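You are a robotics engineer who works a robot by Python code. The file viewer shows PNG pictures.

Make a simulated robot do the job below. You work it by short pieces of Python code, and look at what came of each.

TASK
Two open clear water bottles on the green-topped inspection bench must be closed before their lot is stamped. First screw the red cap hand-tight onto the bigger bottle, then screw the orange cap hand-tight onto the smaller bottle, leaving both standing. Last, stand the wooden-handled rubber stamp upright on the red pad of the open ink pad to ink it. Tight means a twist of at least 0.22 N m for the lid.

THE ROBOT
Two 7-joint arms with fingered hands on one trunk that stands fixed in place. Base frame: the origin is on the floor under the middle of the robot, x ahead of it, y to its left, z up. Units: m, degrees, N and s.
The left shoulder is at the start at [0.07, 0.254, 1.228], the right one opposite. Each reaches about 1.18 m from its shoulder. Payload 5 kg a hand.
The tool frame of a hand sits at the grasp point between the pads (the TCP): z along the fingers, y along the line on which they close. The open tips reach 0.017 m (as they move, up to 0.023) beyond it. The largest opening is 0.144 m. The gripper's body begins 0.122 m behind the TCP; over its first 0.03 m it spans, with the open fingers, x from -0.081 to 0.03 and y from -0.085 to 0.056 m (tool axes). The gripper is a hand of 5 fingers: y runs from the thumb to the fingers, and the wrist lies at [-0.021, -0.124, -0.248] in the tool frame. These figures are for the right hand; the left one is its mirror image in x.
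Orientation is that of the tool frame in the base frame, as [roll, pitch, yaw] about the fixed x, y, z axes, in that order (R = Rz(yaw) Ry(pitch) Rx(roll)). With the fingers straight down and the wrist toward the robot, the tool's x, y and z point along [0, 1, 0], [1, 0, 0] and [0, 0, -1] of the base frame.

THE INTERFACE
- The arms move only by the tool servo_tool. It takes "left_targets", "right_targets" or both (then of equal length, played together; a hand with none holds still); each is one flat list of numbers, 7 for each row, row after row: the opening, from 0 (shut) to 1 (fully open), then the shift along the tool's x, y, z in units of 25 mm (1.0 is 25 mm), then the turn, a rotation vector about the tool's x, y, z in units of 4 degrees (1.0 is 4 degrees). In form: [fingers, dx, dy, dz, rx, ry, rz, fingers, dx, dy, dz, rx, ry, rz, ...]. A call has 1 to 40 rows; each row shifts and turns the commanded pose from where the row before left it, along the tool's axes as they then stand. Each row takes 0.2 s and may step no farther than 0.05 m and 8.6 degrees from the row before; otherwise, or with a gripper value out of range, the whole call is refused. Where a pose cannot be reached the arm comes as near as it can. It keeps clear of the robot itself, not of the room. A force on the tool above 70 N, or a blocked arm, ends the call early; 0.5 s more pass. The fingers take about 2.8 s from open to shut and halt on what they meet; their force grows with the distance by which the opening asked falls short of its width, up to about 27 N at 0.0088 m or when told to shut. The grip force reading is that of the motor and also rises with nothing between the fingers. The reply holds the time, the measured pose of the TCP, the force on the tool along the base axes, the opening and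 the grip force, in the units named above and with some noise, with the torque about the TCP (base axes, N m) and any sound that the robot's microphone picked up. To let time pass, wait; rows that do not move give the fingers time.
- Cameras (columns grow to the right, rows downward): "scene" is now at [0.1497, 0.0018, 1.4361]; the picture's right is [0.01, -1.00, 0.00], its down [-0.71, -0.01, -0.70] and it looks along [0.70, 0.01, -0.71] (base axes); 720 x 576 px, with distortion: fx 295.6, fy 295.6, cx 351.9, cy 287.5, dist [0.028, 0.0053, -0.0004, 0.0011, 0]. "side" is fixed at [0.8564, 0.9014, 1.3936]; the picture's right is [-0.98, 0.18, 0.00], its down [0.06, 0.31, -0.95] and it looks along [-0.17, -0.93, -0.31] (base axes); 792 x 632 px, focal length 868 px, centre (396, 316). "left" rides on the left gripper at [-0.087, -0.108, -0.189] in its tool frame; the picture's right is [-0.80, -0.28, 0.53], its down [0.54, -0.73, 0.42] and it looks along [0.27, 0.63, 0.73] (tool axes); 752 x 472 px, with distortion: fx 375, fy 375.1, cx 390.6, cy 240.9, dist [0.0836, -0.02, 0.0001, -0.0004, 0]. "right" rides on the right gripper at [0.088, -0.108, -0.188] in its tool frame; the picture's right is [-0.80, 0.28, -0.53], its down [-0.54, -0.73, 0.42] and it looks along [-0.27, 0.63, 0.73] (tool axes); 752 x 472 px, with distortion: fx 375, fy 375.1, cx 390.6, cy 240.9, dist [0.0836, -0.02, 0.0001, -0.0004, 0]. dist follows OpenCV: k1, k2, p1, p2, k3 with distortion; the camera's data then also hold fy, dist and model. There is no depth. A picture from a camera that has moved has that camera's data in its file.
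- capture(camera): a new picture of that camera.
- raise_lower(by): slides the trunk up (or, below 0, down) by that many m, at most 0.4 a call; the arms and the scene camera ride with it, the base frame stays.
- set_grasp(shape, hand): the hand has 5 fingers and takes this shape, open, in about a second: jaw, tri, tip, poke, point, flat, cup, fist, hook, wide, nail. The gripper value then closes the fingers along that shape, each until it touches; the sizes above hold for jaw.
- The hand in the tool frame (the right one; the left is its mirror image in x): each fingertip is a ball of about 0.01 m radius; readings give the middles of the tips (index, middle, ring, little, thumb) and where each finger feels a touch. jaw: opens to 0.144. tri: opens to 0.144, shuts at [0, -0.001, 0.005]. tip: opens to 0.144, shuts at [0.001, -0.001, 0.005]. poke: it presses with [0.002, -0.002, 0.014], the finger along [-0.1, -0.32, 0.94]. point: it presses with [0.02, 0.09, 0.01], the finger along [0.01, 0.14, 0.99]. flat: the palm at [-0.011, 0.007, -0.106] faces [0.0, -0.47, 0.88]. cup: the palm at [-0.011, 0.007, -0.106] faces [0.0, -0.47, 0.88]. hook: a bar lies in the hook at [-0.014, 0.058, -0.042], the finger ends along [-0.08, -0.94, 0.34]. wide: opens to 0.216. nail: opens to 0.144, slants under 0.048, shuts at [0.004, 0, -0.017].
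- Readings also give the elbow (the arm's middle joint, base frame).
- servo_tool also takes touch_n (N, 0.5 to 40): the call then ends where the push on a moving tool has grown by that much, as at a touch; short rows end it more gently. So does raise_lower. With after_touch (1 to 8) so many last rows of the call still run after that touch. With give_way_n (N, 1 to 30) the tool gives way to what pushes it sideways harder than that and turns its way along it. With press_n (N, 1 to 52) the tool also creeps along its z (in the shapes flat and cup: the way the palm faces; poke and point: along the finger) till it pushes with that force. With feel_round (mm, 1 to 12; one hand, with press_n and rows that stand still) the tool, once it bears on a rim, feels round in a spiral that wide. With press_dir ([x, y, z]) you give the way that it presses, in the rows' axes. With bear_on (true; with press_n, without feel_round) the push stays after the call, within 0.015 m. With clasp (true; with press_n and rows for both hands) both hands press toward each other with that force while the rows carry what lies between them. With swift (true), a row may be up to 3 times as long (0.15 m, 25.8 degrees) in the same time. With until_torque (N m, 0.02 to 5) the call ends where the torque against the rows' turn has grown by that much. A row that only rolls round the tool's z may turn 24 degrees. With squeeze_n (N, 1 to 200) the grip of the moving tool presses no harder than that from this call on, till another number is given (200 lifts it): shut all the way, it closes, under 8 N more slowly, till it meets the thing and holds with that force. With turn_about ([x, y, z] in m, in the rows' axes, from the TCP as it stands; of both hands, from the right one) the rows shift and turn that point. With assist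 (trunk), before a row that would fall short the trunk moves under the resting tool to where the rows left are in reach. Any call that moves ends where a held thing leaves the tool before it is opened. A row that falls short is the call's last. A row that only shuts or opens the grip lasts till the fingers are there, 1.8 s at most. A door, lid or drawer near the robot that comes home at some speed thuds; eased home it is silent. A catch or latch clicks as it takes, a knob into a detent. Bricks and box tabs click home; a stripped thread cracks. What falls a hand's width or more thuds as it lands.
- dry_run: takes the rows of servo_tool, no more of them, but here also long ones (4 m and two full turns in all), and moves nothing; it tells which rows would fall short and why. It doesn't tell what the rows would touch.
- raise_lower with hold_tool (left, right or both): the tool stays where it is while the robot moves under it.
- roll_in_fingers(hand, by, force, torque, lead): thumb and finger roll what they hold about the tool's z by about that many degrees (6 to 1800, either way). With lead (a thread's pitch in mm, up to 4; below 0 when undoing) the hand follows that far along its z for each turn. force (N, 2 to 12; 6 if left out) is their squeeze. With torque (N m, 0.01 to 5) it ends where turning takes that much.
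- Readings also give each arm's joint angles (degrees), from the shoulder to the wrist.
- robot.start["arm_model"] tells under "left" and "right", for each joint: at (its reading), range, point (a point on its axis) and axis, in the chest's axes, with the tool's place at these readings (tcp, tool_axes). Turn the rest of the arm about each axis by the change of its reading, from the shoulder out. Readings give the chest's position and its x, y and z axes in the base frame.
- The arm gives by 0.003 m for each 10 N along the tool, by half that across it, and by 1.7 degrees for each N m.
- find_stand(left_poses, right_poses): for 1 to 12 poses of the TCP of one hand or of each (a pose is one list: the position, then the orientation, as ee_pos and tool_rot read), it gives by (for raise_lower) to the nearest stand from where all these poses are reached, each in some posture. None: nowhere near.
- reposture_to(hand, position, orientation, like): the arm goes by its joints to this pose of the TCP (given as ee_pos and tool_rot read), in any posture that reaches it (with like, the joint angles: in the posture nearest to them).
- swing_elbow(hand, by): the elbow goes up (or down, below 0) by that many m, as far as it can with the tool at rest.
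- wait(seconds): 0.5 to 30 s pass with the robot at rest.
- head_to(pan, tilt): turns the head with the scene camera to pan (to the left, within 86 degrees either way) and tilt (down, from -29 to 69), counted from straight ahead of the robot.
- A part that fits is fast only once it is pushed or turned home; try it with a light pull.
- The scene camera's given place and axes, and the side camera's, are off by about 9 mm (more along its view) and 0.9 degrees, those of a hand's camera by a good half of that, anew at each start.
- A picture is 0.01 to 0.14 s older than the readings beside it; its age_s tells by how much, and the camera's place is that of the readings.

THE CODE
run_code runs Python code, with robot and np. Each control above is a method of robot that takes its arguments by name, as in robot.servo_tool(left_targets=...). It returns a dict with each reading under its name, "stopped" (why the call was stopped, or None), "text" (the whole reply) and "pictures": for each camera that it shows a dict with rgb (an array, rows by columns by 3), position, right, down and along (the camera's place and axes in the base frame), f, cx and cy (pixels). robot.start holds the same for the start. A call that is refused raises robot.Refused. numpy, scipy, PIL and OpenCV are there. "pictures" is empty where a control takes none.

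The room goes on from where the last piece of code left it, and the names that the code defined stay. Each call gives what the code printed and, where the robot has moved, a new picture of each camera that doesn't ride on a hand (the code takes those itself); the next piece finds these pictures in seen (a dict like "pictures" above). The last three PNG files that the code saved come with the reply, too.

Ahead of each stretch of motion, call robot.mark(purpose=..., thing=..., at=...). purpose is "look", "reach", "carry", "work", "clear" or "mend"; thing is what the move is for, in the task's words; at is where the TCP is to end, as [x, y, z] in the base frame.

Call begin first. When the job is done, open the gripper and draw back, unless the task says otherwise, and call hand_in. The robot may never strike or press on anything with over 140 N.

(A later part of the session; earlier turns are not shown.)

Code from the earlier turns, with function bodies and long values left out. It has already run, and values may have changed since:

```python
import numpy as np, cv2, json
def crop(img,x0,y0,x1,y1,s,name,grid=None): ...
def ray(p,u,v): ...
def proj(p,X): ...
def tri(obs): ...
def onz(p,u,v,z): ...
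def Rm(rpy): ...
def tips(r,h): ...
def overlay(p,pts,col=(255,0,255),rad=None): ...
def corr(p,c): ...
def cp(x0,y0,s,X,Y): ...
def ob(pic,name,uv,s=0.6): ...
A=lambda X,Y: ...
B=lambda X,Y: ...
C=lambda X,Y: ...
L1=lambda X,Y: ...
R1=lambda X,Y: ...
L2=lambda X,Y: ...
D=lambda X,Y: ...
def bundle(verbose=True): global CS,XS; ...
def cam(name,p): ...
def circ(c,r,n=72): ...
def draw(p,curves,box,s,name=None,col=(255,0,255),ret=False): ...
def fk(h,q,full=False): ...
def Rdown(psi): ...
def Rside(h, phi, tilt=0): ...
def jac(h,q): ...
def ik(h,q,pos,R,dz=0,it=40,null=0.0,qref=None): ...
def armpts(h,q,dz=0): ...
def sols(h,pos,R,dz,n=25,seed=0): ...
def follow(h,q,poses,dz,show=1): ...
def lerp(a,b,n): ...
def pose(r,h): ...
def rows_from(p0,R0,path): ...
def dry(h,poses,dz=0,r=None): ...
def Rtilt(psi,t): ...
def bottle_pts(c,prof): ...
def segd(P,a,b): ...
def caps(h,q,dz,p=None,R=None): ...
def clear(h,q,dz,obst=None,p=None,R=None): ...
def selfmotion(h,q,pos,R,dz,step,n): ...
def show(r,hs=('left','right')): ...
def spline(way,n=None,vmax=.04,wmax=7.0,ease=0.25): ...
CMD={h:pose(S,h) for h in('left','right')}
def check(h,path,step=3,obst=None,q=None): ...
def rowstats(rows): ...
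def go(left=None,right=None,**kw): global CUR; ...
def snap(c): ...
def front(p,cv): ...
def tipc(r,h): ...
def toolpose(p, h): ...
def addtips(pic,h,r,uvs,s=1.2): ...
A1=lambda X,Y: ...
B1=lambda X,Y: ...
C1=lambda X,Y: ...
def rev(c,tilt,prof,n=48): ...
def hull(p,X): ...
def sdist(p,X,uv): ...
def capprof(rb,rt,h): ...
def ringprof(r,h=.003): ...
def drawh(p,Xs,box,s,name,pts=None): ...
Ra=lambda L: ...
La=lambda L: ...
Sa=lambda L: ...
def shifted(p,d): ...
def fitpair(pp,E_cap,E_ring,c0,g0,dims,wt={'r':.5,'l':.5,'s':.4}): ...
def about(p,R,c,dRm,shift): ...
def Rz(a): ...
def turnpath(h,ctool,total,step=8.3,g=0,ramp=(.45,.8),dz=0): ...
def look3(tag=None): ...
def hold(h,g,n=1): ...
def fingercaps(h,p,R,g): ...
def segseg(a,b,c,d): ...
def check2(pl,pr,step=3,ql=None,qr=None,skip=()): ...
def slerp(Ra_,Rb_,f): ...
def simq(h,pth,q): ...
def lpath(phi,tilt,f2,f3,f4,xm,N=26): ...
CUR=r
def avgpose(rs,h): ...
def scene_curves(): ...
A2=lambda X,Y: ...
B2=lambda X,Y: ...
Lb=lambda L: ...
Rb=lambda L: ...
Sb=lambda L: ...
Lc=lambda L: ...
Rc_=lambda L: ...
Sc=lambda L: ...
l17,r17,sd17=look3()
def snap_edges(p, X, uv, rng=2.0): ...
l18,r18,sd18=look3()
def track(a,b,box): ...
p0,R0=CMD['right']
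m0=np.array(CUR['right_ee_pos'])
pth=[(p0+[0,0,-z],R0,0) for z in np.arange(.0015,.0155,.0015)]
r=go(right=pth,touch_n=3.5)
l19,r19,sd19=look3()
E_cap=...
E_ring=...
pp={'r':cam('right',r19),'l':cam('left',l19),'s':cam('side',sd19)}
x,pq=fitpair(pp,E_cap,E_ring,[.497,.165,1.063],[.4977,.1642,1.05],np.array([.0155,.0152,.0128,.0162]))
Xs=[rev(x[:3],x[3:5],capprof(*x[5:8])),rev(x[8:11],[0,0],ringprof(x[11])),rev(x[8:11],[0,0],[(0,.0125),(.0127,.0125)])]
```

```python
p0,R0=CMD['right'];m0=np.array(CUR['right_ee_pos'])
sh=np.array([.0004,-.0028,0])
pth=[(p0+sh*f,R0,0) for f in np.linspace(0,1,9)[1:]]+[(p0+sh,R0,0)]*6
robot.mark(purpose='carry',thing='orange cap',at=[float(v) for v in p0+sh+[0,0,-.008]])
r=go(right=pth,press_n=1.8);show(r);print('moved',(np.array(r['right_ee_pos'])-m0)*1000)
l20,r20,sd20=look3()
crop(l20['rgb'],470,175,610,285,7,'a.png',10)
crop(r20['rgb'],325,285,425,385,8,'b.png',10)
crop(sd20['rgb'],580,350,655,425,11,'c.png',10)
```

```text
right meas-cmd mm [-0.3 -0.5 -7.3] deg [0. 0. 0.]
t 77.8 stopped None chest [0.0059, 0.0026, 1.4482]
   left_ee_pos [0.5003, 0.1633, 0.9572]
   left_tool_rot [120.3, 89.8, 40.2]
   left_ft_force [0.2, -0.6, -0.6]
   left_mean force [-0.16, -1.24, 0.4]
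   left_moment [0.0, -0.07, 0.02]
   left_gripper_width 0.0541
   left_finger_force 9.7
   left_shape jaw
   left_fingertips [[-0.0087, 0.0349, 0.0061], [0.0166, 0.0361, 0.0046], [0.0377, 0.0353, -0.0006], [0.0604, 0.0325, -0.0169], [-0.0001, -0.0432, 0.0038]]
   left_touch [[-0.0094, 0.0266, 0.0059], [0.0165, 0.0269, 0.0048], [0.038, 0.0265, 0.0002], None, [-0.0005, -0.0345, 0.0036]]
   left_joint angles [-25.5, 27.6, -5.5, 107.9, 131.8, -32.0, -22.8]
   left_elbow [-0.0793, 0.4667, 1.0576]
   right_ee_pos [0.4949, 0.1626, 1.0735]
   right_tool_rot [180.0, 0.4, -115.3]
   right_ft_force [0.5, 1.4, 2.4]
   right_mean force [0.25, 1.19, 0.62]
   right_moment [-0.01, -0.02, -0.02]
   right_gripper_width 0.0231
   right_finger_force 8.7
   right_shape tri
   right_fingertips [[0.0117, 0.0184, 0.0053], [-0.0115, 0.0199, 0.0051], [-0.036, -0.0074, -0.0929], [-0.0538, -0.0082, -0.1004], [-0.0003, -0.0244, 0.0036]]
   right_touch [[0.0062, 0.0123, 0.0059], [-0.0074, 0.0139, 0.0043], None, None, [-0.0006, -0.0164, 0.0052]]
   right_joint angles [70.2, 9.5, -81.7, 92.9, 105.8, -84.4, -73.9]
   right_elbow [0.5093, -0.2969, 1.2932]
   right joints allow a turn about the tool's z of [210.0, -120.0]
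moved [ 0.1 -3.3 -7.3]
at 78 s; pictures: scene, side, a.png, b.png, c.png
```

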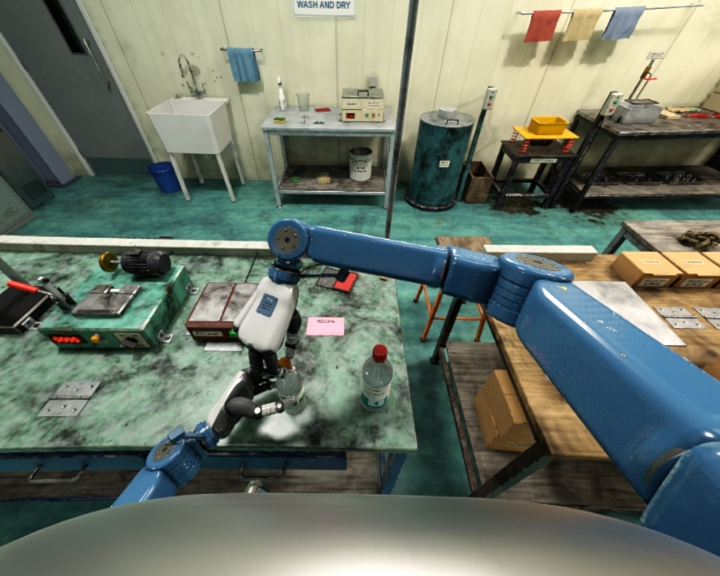

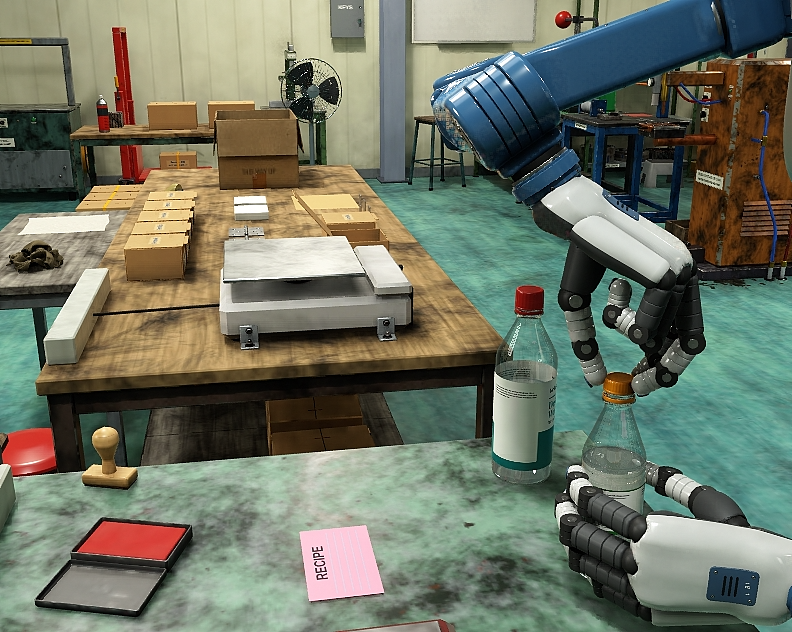

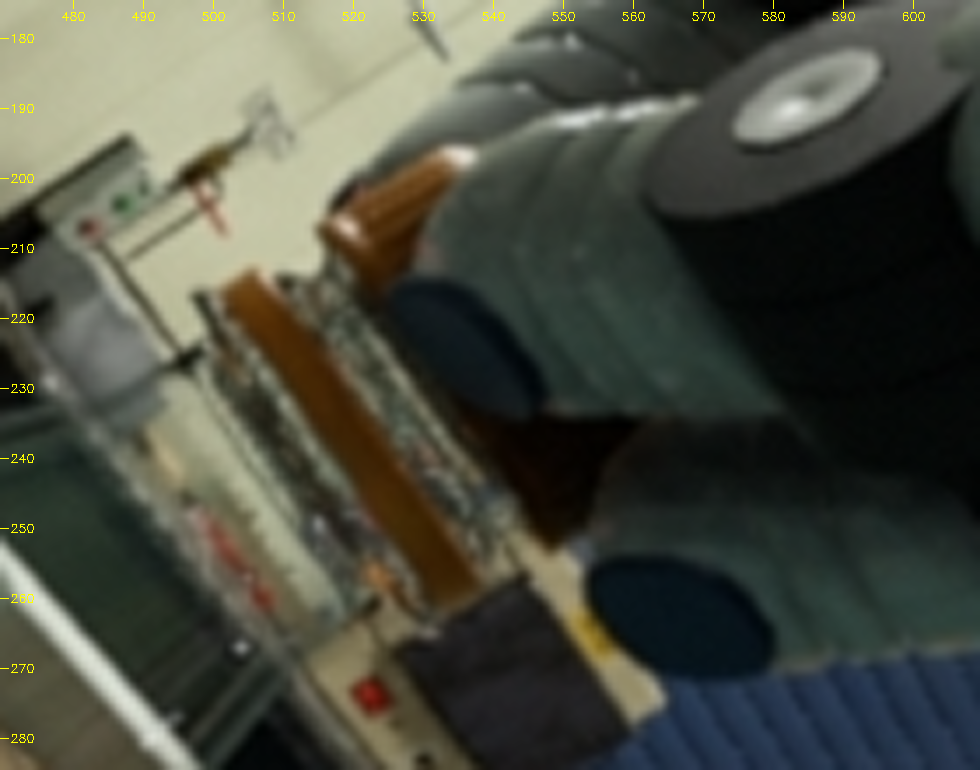

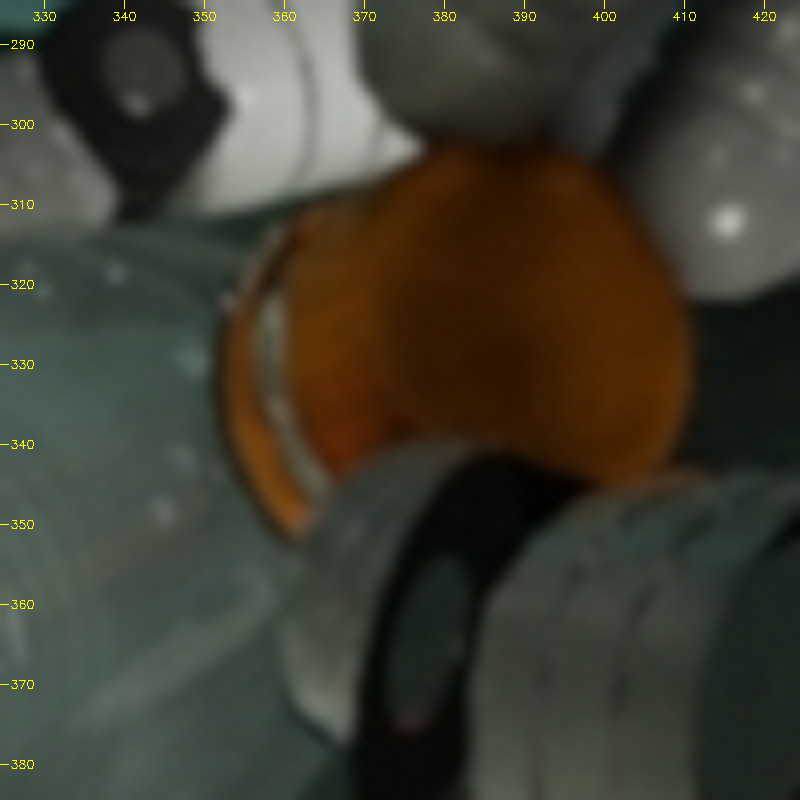

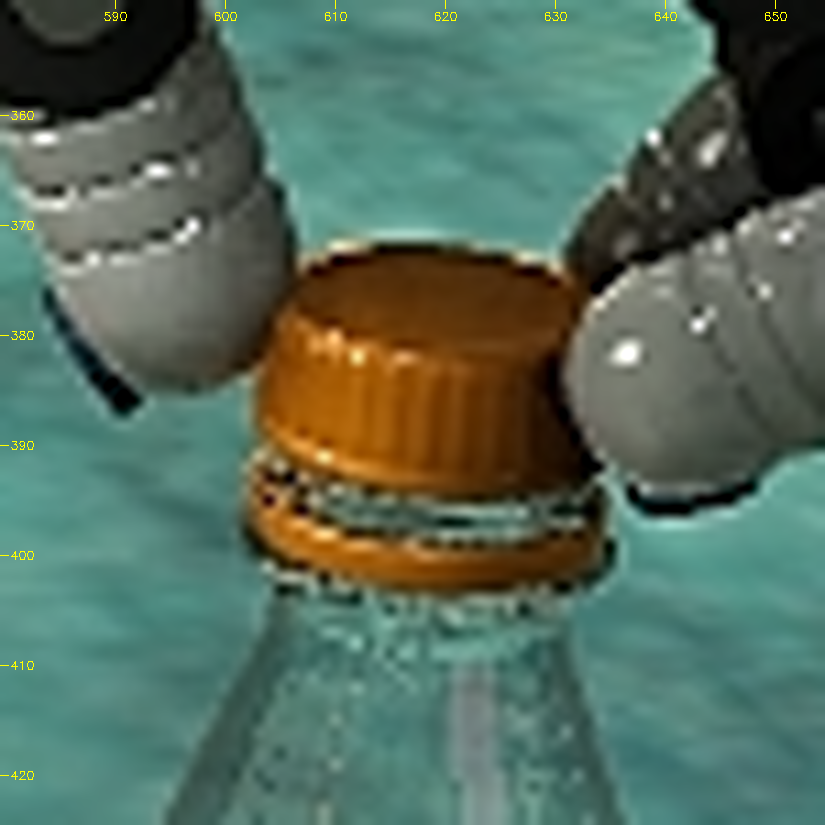

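```python
CTo=[-.0005,-.0005,.005]
pth=turnpath('right',CTo,-160,ramp=(.25,.55,.85))
pth=[(p+np.array([.0002,.0009,0])*min(1,(i+1)/2),R,g) for i,(p,R,g) in enumerate(pth)]
qq=check2(hold('left',0,len(pth)),pth,7);print(rowstats(rows_from(*CMD['right'],pth)))
t=robot.dry_run(right_targets=rows_from(*CMD['right'],pth))['text'];print(t)
if t.startswith('every row'):
    robot.mark(purpose='work',thing='orange cap',at=[float(v) for v in pth[-1][0]])
    r=go(right=pth,press_n=3.5,until_torque=.14);show(r)
    l21,r21,sd21=look3()
    crop(l21['rgb'],470,175,610,285,7,'a.png',10);crop(r21['rgb'],325,285,425,385,8,'b.png',10);crop(sd21['rgb'],580,350,655,425,11,'c.png',10)
```

```text
0 | l [0.4993 0.1626 0.958 ] g0.00 q[-25  28  -6 108 132 -32 -22] e0.000 -0.011 th/small low 0.025 | r [0.495  0.1631 1.0735] g0.00 q[ 70  10 -82  92 106 -84 -73] e0.000 -0.004 f1/small low 0.204 | LR 0.077 ('f0', 'th')
 7 | l [0.4993 0.1626 0.958 ] g0.00 q[-25  28  -6 108 132 -32 -22] e0.000 -0.011 th/small low 0.025 | r [0.4952 0.1642 1.0735] g0.00 q[ 69  21 -84 111  78 -60 -13] e0.000 -0.004 f1/small low 0.204 | LR 0.076 ('f0', 'f1')
14 | l [0.4993 0.1626 0.958 ] g0.00 q[-25  28  -6 108 132 -32 -22] e0.000 -0.011 th/small low 0.025 | r [0.4958 0.1645 1.0735] g0.00 q[ 63  17 -83 124  35 -84  59] e0.000 -0.003 f0/small low 0.204 | LR 0.076 ('f0', 'f1')
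21 | l [0.4993 0.1626 0.958 ] g0.00 q[-25  28  -6 108 132 -32 -22] e0.000 -0.011 th/small low 0.025 | r [0.4963 0.1643 1.0735] g0.00 q[  66    4  -89  118   32 -115  105] e0.000 -0.003 f1/small low 0.204 | LR 0.076 ('f0', 'f1')
(22, np.float64(0.0005123419709891514), np.float64(8.290155440414528))
every row is in reach
right fingertips at the last pose, as now bent (base frame): [[0.518, 0.173, 1.067], [0.517, 0.149, 1.067], [0.488, 0.129, 1.166], [0.485, 0.112, 1.173], [0.474, 0.165, 1.068]]
right meas-cmd mm [ 1.4721 -0.0563 -2.2   ] deg [-0.0267 -0.2988  0.4021]
t 82.6 stopped None chest [0.0041, 0.0031, 1.4481]
   left_ee_pos [0.5003, 0.1636, 0.9572]
   left_tool_rot [120.3, 89.8, 40.2]
   left_ft_force [-1.2, -0.9, 0.5]
   left_moment [0.04, -0.06, -0.02]
   left_gripper_width 0.0552
   left_finger_force 9.5
   left_shape jaw
   left_fingertips [[-0.0081, 0.0363, 0.0058], [0.0166, 0.0361, 0.0046], [0.0386, 0.0354, -0.0001], [0.0604, 0.0325, -0.0169], [-0.0015, -0.0412, 0.0037]]
   left_touch [[-0.0076, 0.0279, 0.0048], [0.0166, 0.0289, 0.0056], [0.0389, 0.0276, 0.0001], None, [-0.0006, -0.0344, 0.0036]]
   left_joint angles [-25.4, 27.6, -5.6, 107.8, 131.8, -32.0, -22.7]
   left_elbow [-0.0765, 0.465, 1.0574]
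   right_ee_pos [0.4978, 0.1642, 1.0713]
   right_tool_rot [179.7, 0.4, 85.1]
   right_ft_force [-2.2, 0.2, 2.9]
   right_moment [0.02, 0.05, 0.03]
   right_gripper_width 0.0241
   right_finger_force 8.9
   right_shape tri
   right_fingertips [[0.0128, 0.0194, 0.0052], [-0.0115, 0.0199, 0.0051], [-0.036, -0.0074, -0.0929], [-0.0538, -0.0082, -0.1004], [-0.0003, -0.0244, 0.0036]]
   right_touch [[0.0082, 0.013, 0.0047], [-0.0085, 0.0127, 0.0051], None, None, [0.0005, -0.0164, 0.0049]]
   right_joint angles [62.5, 4.4, -86.8, 118.9, 28.3, -116.6, 102.4]
   right_elbow [0.4852, -0.2559, 1.2329]
   right joints allow a turn about the tool's z of [60.0, -280.0]
at 83 s; pictures: scene, side, a.png, b.png, c.png
```

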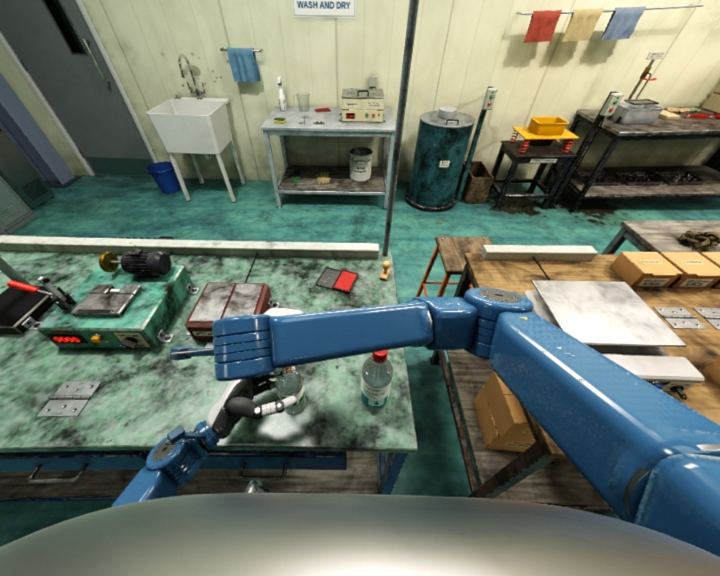

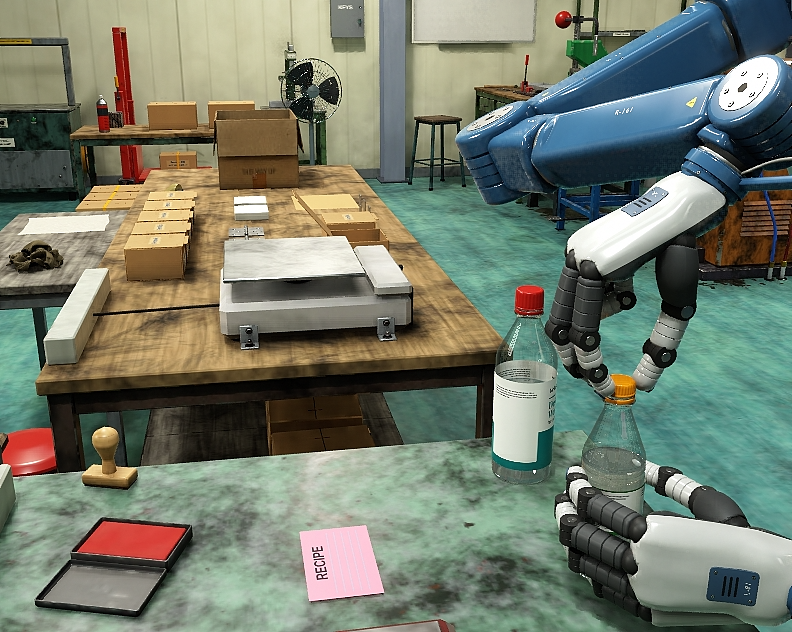

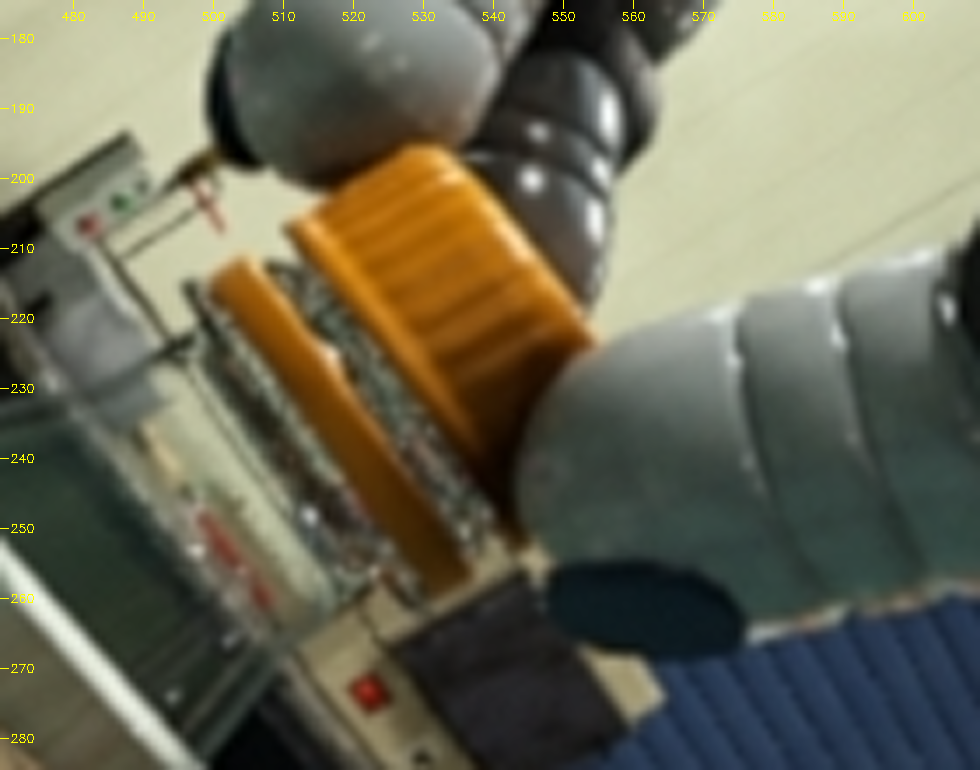

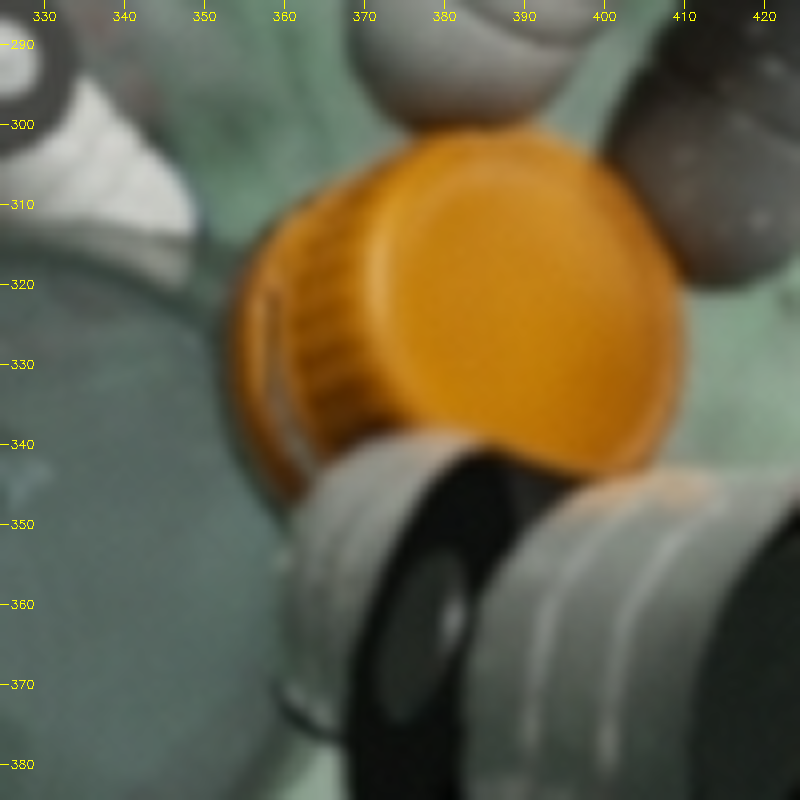

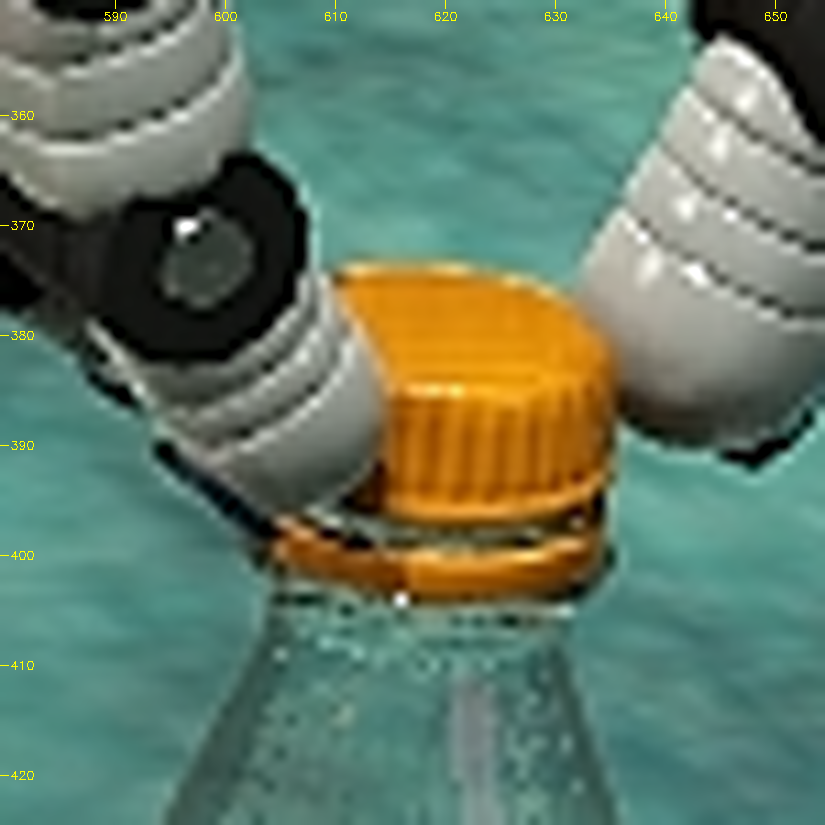

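```python
robot.mark(purpose='work',thing='orange cap',at=[.495,.164,1.068])
p0,R0=CMD['right']
first=[(p0+[0,0,.0003],R0,.35),(p0+[-.0004,0,.0005],R0,.35),(p0+[-.0007,0,.0005],R0,.35)]
keep=CMD['right'];CMD['right']=(first[-1][0],R0)
back=turnpath('right',CTo,168,g=.35,dz=-.0032);CMD['right']=keep
t=robot.dry_run(right_targets=rows_from(*CMD['right'],first+back))['text'];print(t)
r=go(right=first+back);show(r,['right'])
if not r['stopped']:
    r=go(hold('left',0,2),hold('right',0,2),squeeze_n=14);show(r)
    l22,r22,sd22=look3()
    crop(l22['rgb'],470,175,610,285,7,'a.png',10);crop(sd22['rgb'],580,350,655,425,11,'c.png',10)
```

```text
every row is in reach
right fingertips at the last pose, as now bent (base frame): [[0.473, 0.156, 1.062], [0.48, 0.18, 1.062], [0.513, 0.194, 1.16], [0.519, 0.21, 1.167], [0.518, 0.155, 1.062]]
right meas-cmd mm [-0.3734  0.7666 -1.5   ] deg [ 0.1833  0.2576 -0.1976]
t 89.1 stopped None chest [0.0047, 0.0034, 1.4481]
   right_ee_pos [0.4956, 0.1641, 1.0671]
   right_tool_rot [179.4, 0.5, -107.1]
   right_ft_force [-0.3, -0.4, -0.1]
   right_moment [0.0, -0.03, 0.0]
   right_gripper_width 0.0516
   right_finger_force 0.0
   right_shape tri
   right_fingertips [[0.0121, 0.0347, 0.0055], [-0.0114, 0.0349, 0.0039], [-0.035, -0.0098, -0.0778], [-0.0517, -0.0115, -0.0878], [0.0001, -0.037, 0.0037]]
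   right_joint angles [78.6, 7.7, -92.5, 89.9, 115.9, -80.3, -84.9]
   right_elbow [0.5277, -0.2832, 1.3549]
   right joints allow a turn about the tool's z of [220.0, -110.0]
left meas-cmd mm [ 1.0635  0.9667 -0.9   ] deg [-0.0479  0.0878 -0.2   ]
right meas-cmd mm [-0.2734  0.6666 -1.4   ] deg [-0.0662  0.125  -0.3994]
t 91.2 stopped None chest [0.0049, 0.0032, 1.4481]
   left_ee_pos [0.5004, 0.1636, 0.9571]
   left_tool_rot [-71.3, 89.9, -151.5]
   left_ft_force [-1.5, -0.8, 0.1]
   left_mean force [-0.68, 0.22, 0.05]
   left_moment [-0.03, -0.02, 0.03]
   left_gripper_width 0.0537
   left_finger_force 13.8
   left_shape jaw
   left_fingertips [[-0.0093, 0.0352, 0.0062], [0.0166, 0.0361, 0.0046], [0.0397, 0.0353, -0.0004], [0.0604, 0.0325, -0.0169], [0.0003, -0.042, 0.0048]]
   left_touch [[-0.0092, 0.0274, 0.0051], [0.016, 0.0278, 0.0048], [0.0398, 0.0278, 0.0001], None, [0.0003, -0.0341, 0.0047]]
   left_joint angles [-25.5, 27.7, -5.6, 107.9, 131.8, -31.9, -22.6]
   left_elbow [-0.0774, 0.4659, 1.0605]
   left joints allow a turn about the tool's z of [160.0, -50.0]
   right_ee_pos [0.4957, 0.164, 1.0672]
   right_tool_rot [179.6, 0.3, -107.3]
   right_ft_force [1.1, 0.2, -0.6]
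   right_mean force [-0.09, -0.02, 0.16]
   right_moment [0.0, 0.01, -0.04]
   right_gripper_width 0.0245
   right_finger_force 6.2
   right_shape tri
   right_fingertips [[0.0117, 0.0185, 0.0068], [-0.0123, 0.0205, 0.0049], [-0.0356, -0.0104, -0.0794], [-0.0517, -0.0115, -0.0878], [0.0002, -0.0264, 0.0037]]
   right_touch [[0.0086, 0.011, 0.0062], [-0.0082, 0.0126, 0.0036], None, None, [0.0006, -0.0171, 0.0036]]
   right_joint angles [78.7, 7.6, -92.5, 89.9, 115.9, -80.3, -84.6]
   right_elbow [0.5296, -0.2816, 1.3539]
   right joints allow a turn about the tool's z of [220.0, -110.0]
at 91 s; pictures: scene, side, a.png, c.png
```

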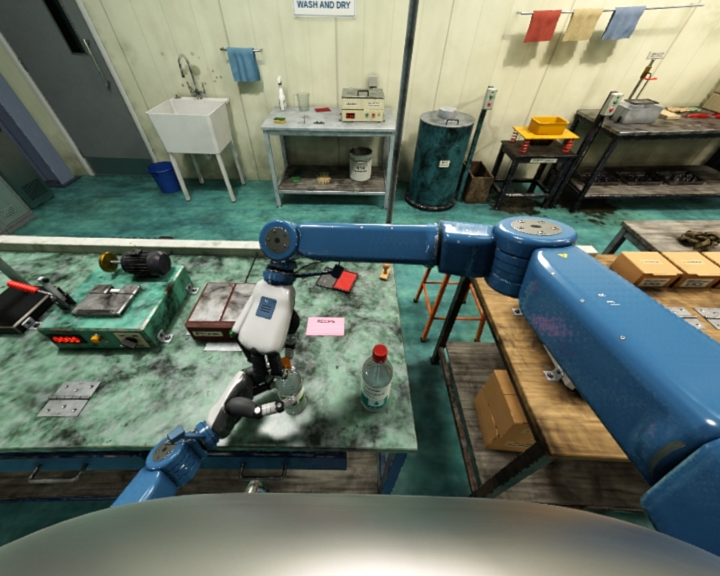

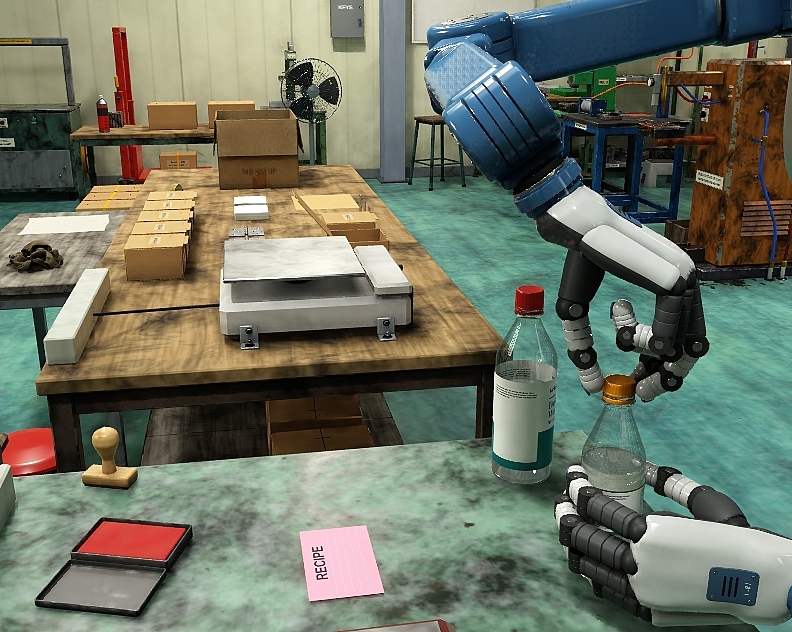

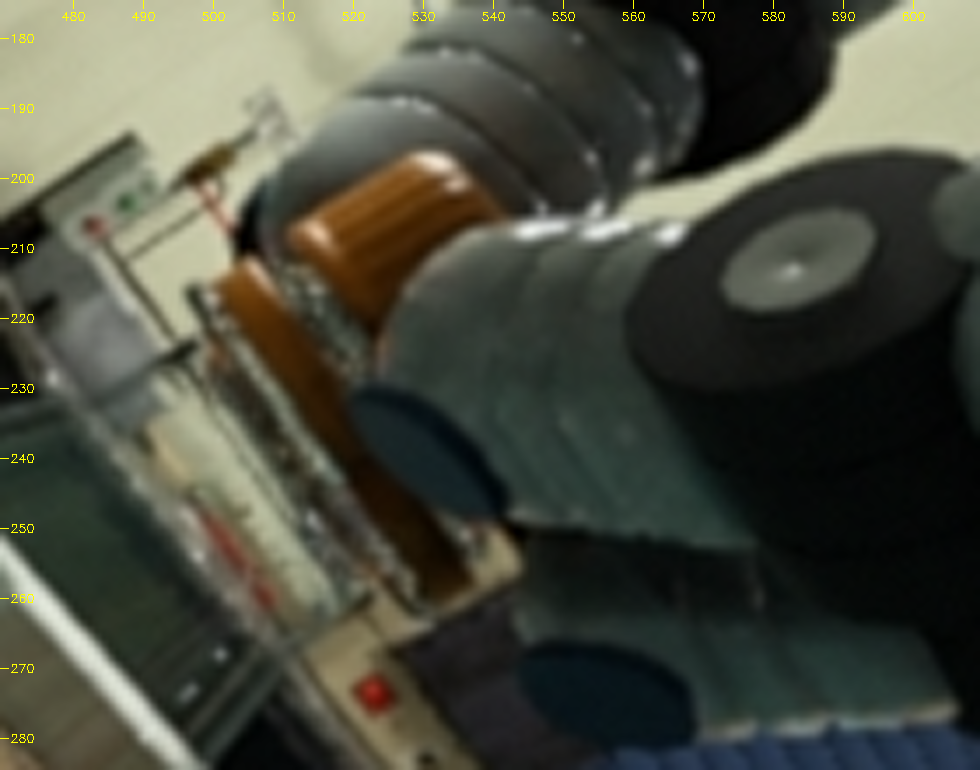

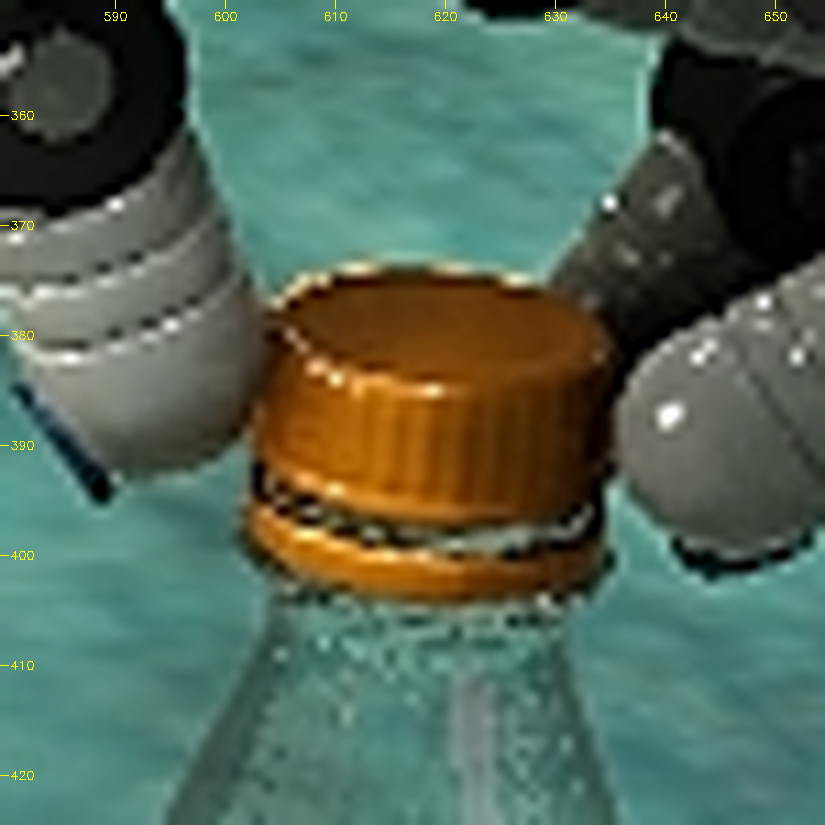

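```python
CTo=[-.0004,-.0009,.005]
pth=hold('right',0,1)+turnpath('right',CTo,-160,ramp=(.25,.55,.85))
t=robot.dry_run(right_targets=rows_from(*CMD['right'],pth))['text'];print(t)
if t.startswith('every row'):
    robot.mark(purpose='work',thing='orange cap',at=[float(v) for v in pth[-1][0]])
    y0=CUR['right_tool_rot'][2]
    r=go(right=pth,press_n=3,until_torque=.18);show(r);print('turned',(r['right_tool_rot'][2]-y0)%-360)
    l23,r23,sd23=look3()
    crop(l23['rgb'],470,175,610,285,7,'a.png',10);crop(sd23['rgb'],580,350,655,425,11,'c.png',10)
```

```text
every row is in reach
right fingertips at the last pose, as now bent (base frame): [[0.514, 0.176, 1.061], [0.518, 0.153, 1.062], [0.488, 0.129, 1.146], [0.487, 0.113, 1.155], [0.471, 0.162, 1.063]]
right meas-cmd mm [-0.5849  0.0229 -2.8   ] deg [ 0.7289  0.3972 22.8996]
t 95.8 stopped stopped in row 20 (right hand): the torque grew by the amount asked; the commanded pose is now the measured one chest [0.0067, 0.0025, 1.4484]
   left_ee_pos [0.5002, 0.1613, 0.9584]
   left_tool_rot [64.7, 89.7, -16.3]
   left_ft_force [0.6, -0.3, -0.1]
   left_moment [0.01, -0.04, -0.22]
   left_gripper_width 0.0538
   left_finger_force 13.6
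   left_shape jaw
   left_fingertips [[-0.0087, 0.0366, 0.0067], [0.0165, 0.037, 0.0063], [0.0389, 0.0371, 0.0004], [0.0604, 0.0325, -0.0169], [0.0003, -0.0408, 0.0042]]
   left_touch [[-0.008, 0.0288, 0.0059], [0.0154, 0.0293, 0.0051], [0.0386, 0.0295, -0.0001], None, [0.0003, -0.0333, 0.0048]]
   left_joint angles [-25.0, 28.0, -5.8, 107.6, 131.8, -32.6, -22.4]
   left_elbow [-0.0753, 0.4711, 1.0572]
   right_ee_pos [0.4972, 0.164, 1.0658]
   right_tool_rot [179.9, -0.4, 116.0]
   right_ft_force [-0.7, 0.4, -0.1]
   right_moment [0.02, 0.0, 0.27]
   right_gripper_width 0.0214
   right_finger_force 14.0
   right_shape tri
   right_fingertips [[0.0129, 0.0154, 0.0054], [-0.0124, 0.0216, 0.0045], [-0.035, -0.0059, -0.0924], [-0.0521, -0.0083, -0.0995], [-0.003, -0.0238, 0.0038]]
   right_touch [[0.0069, 0.0098, 0.005], [-0.009, 0.0145, 0.0046], None, None, [-0.0025, -0.0161, 0.0025]]
   right_joint angles [68.1, 13.7, -90.7, 124.0, 31.9, -91.0, 80.6]
   right_elbow [0.5024, -0.331, 1.2761]
   right joints allow a turn about the tool's z of [90.0, -250.0]
  * stopped in row 20 (right hand) the torque grew by the amount asked; the commanded pose is now the measured one
turned -136.7
at 96 s; pictures: scene, side, a.png, c.png
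```

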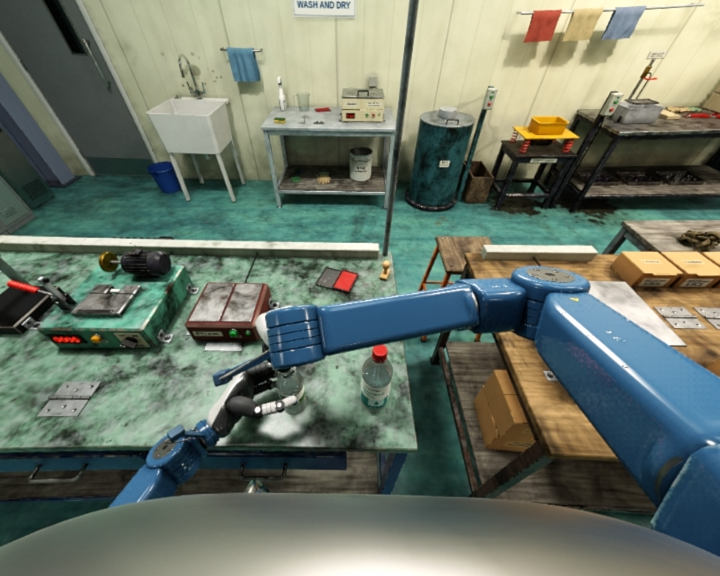

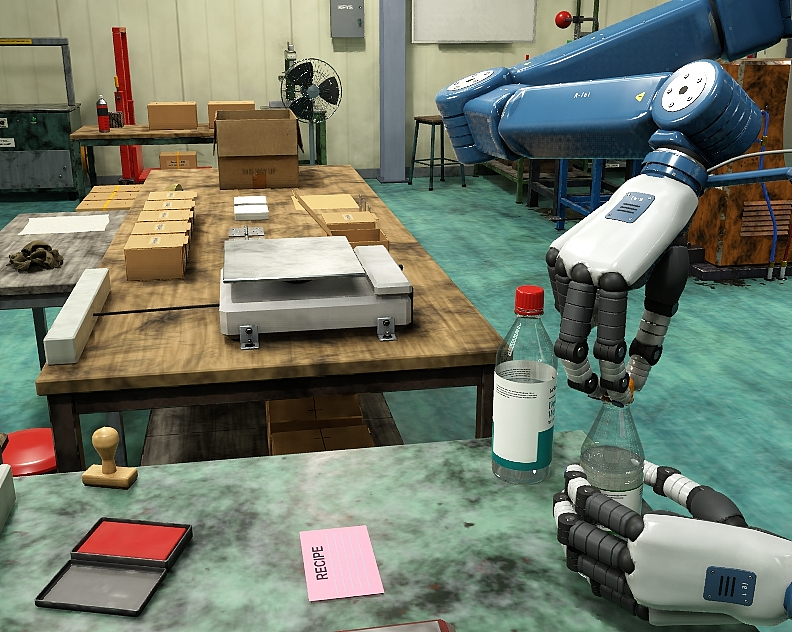

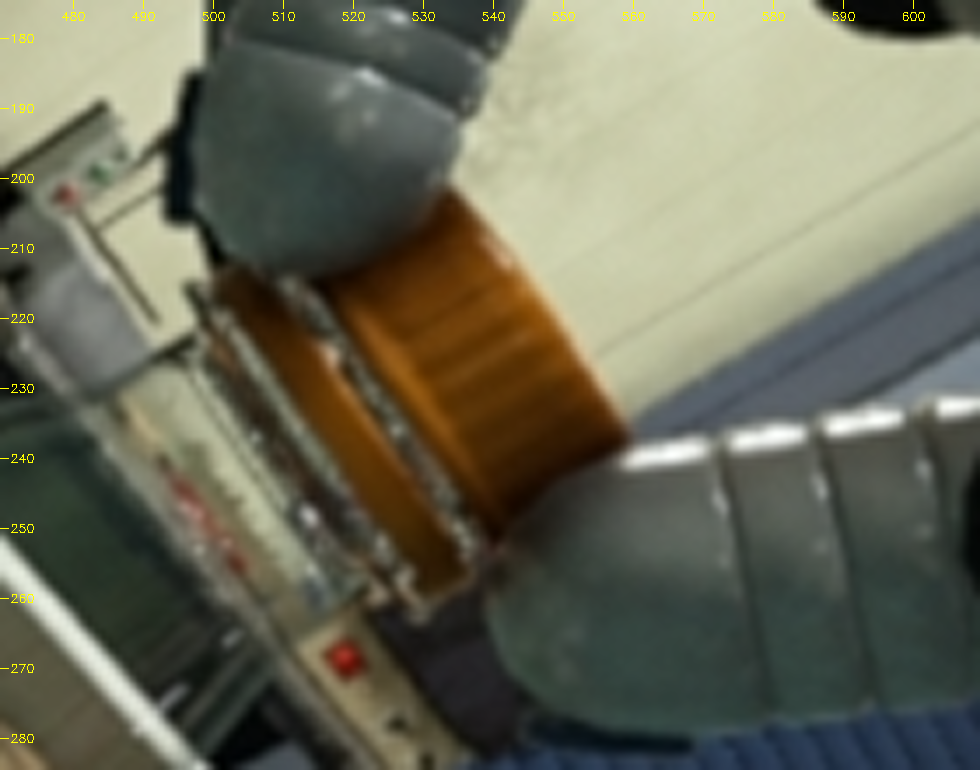

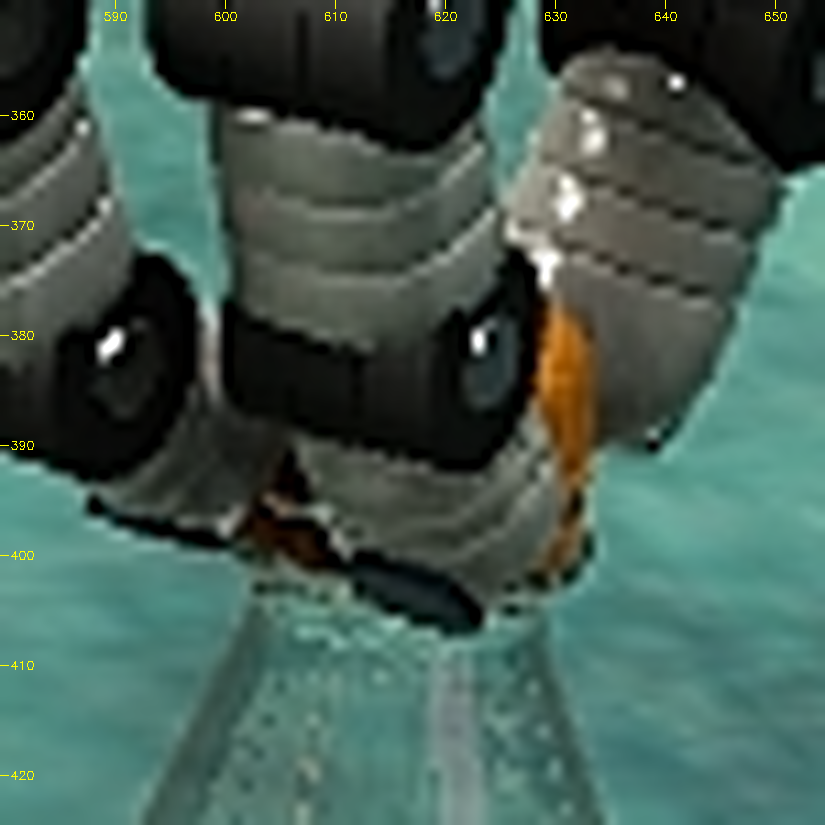

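```python
pth=turnpath('right',[-.0015,-.001,.005],-24,step=2.0,ramp=(.3,.7))
robot.mark(purpose='work',thing='orange cap',at=[float(v) for v in pth[-1][0]])
y0=CUR['right_tool_rot'][2]
r=go(right=pth,until_torque=.13,squeeze_n=20);show(r);print('turned',r['right_tool_rot'][2]-y0)
l24,r24,sd24=look3()
crop(l24['rgb'],470,175,610,285,7,'a.png',10)
crop(sd24['rgb'],20,410,220,630,4,'b.png',20)
```

```text
right meas-cmd mm [-0.5908 -0.0474 -0.2   ] deg [ 0.0216 -0.0982 20.7993]
t 97.2 stopped stopped in row 4 (right hand): the torque grew by the amount asked; the commanded pose is now the measured one chest [0.0067, 0.0027, 1.4485]
   left_ee_pos [0.5, 0.1608, 0.9584]
   left_tool_rot [84.1, 89.8, 2.2]
   left_ft_force [1.1, -1.1, 0.4]
   left_moment [0.04, -0.04, -0.35]
   left_gripper_width 0.0538
   left_finger_force 14.4
   left_shape jaw
   left_fingertips [[-0.0087, 0.0366, 0.0067], [0.0165, 0.037, 0.0063], [0.0389, 0.0371, 0.0004], [0.0604, 0.0325, -0.0169], [0.0003, -0.0408, 0.0042]]
   left_touch [[-0.0086, 0.0287, 0.0062], [0.0157, 0.0293, 0.0048], [0.0391, 0.0295, -0.0002], [0.0609, 0.0262, -0.0143], [0.0003, -0.0332, 0.0043]]
   left_joint angles [-24.6, 28.4, -6.1, 107.2, 131.9, -33.3, -22.2]
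   left_elbow [-0.0671, 0.4748, 1.0566]
   right_ee_pos [0.4973, 0.1637, 1.0656]
   right_tool_rot [179.8, -0.4, 112.8]
   right_ft_force [-0.5, 0.8, 0.6]
   right_moment [0.05, -0.04, 0.38]
   right_gripper_width 0.0217
   right_finger_force 20.2
   right_shape tri
   right_fingertips [[0.0116, 0.0155, 0.0054], [-0.0124, 0.0216, 0.0045], [-0.035, -0.0059, -0.0924], [-0.0521, -0.0083, -0.0995], [-0.0015, -0.0227, 0.0043]]
   right_touch [[0.0069, 0.0109, 0.005], [-0.0099, 0.0143, 0.0042], None, None, [-0.0021, -0.0159, 0.0026]]
   right_joint angles [67.4, 12.9, -90.3, 123.8, 31.2, -93.7, 83.1]
   right_elbow [0.498, -0.3241, 1.2692]
   right joints allow a turn about the tool's z of [80.0, -250.0]
  * stopped in row 4 (right hand) the torque grew by the amount asked; the commanded pose is now the measured one
turned -3.200000000000003
at 97 s; pictures: scene, side, a.png, b.png
```

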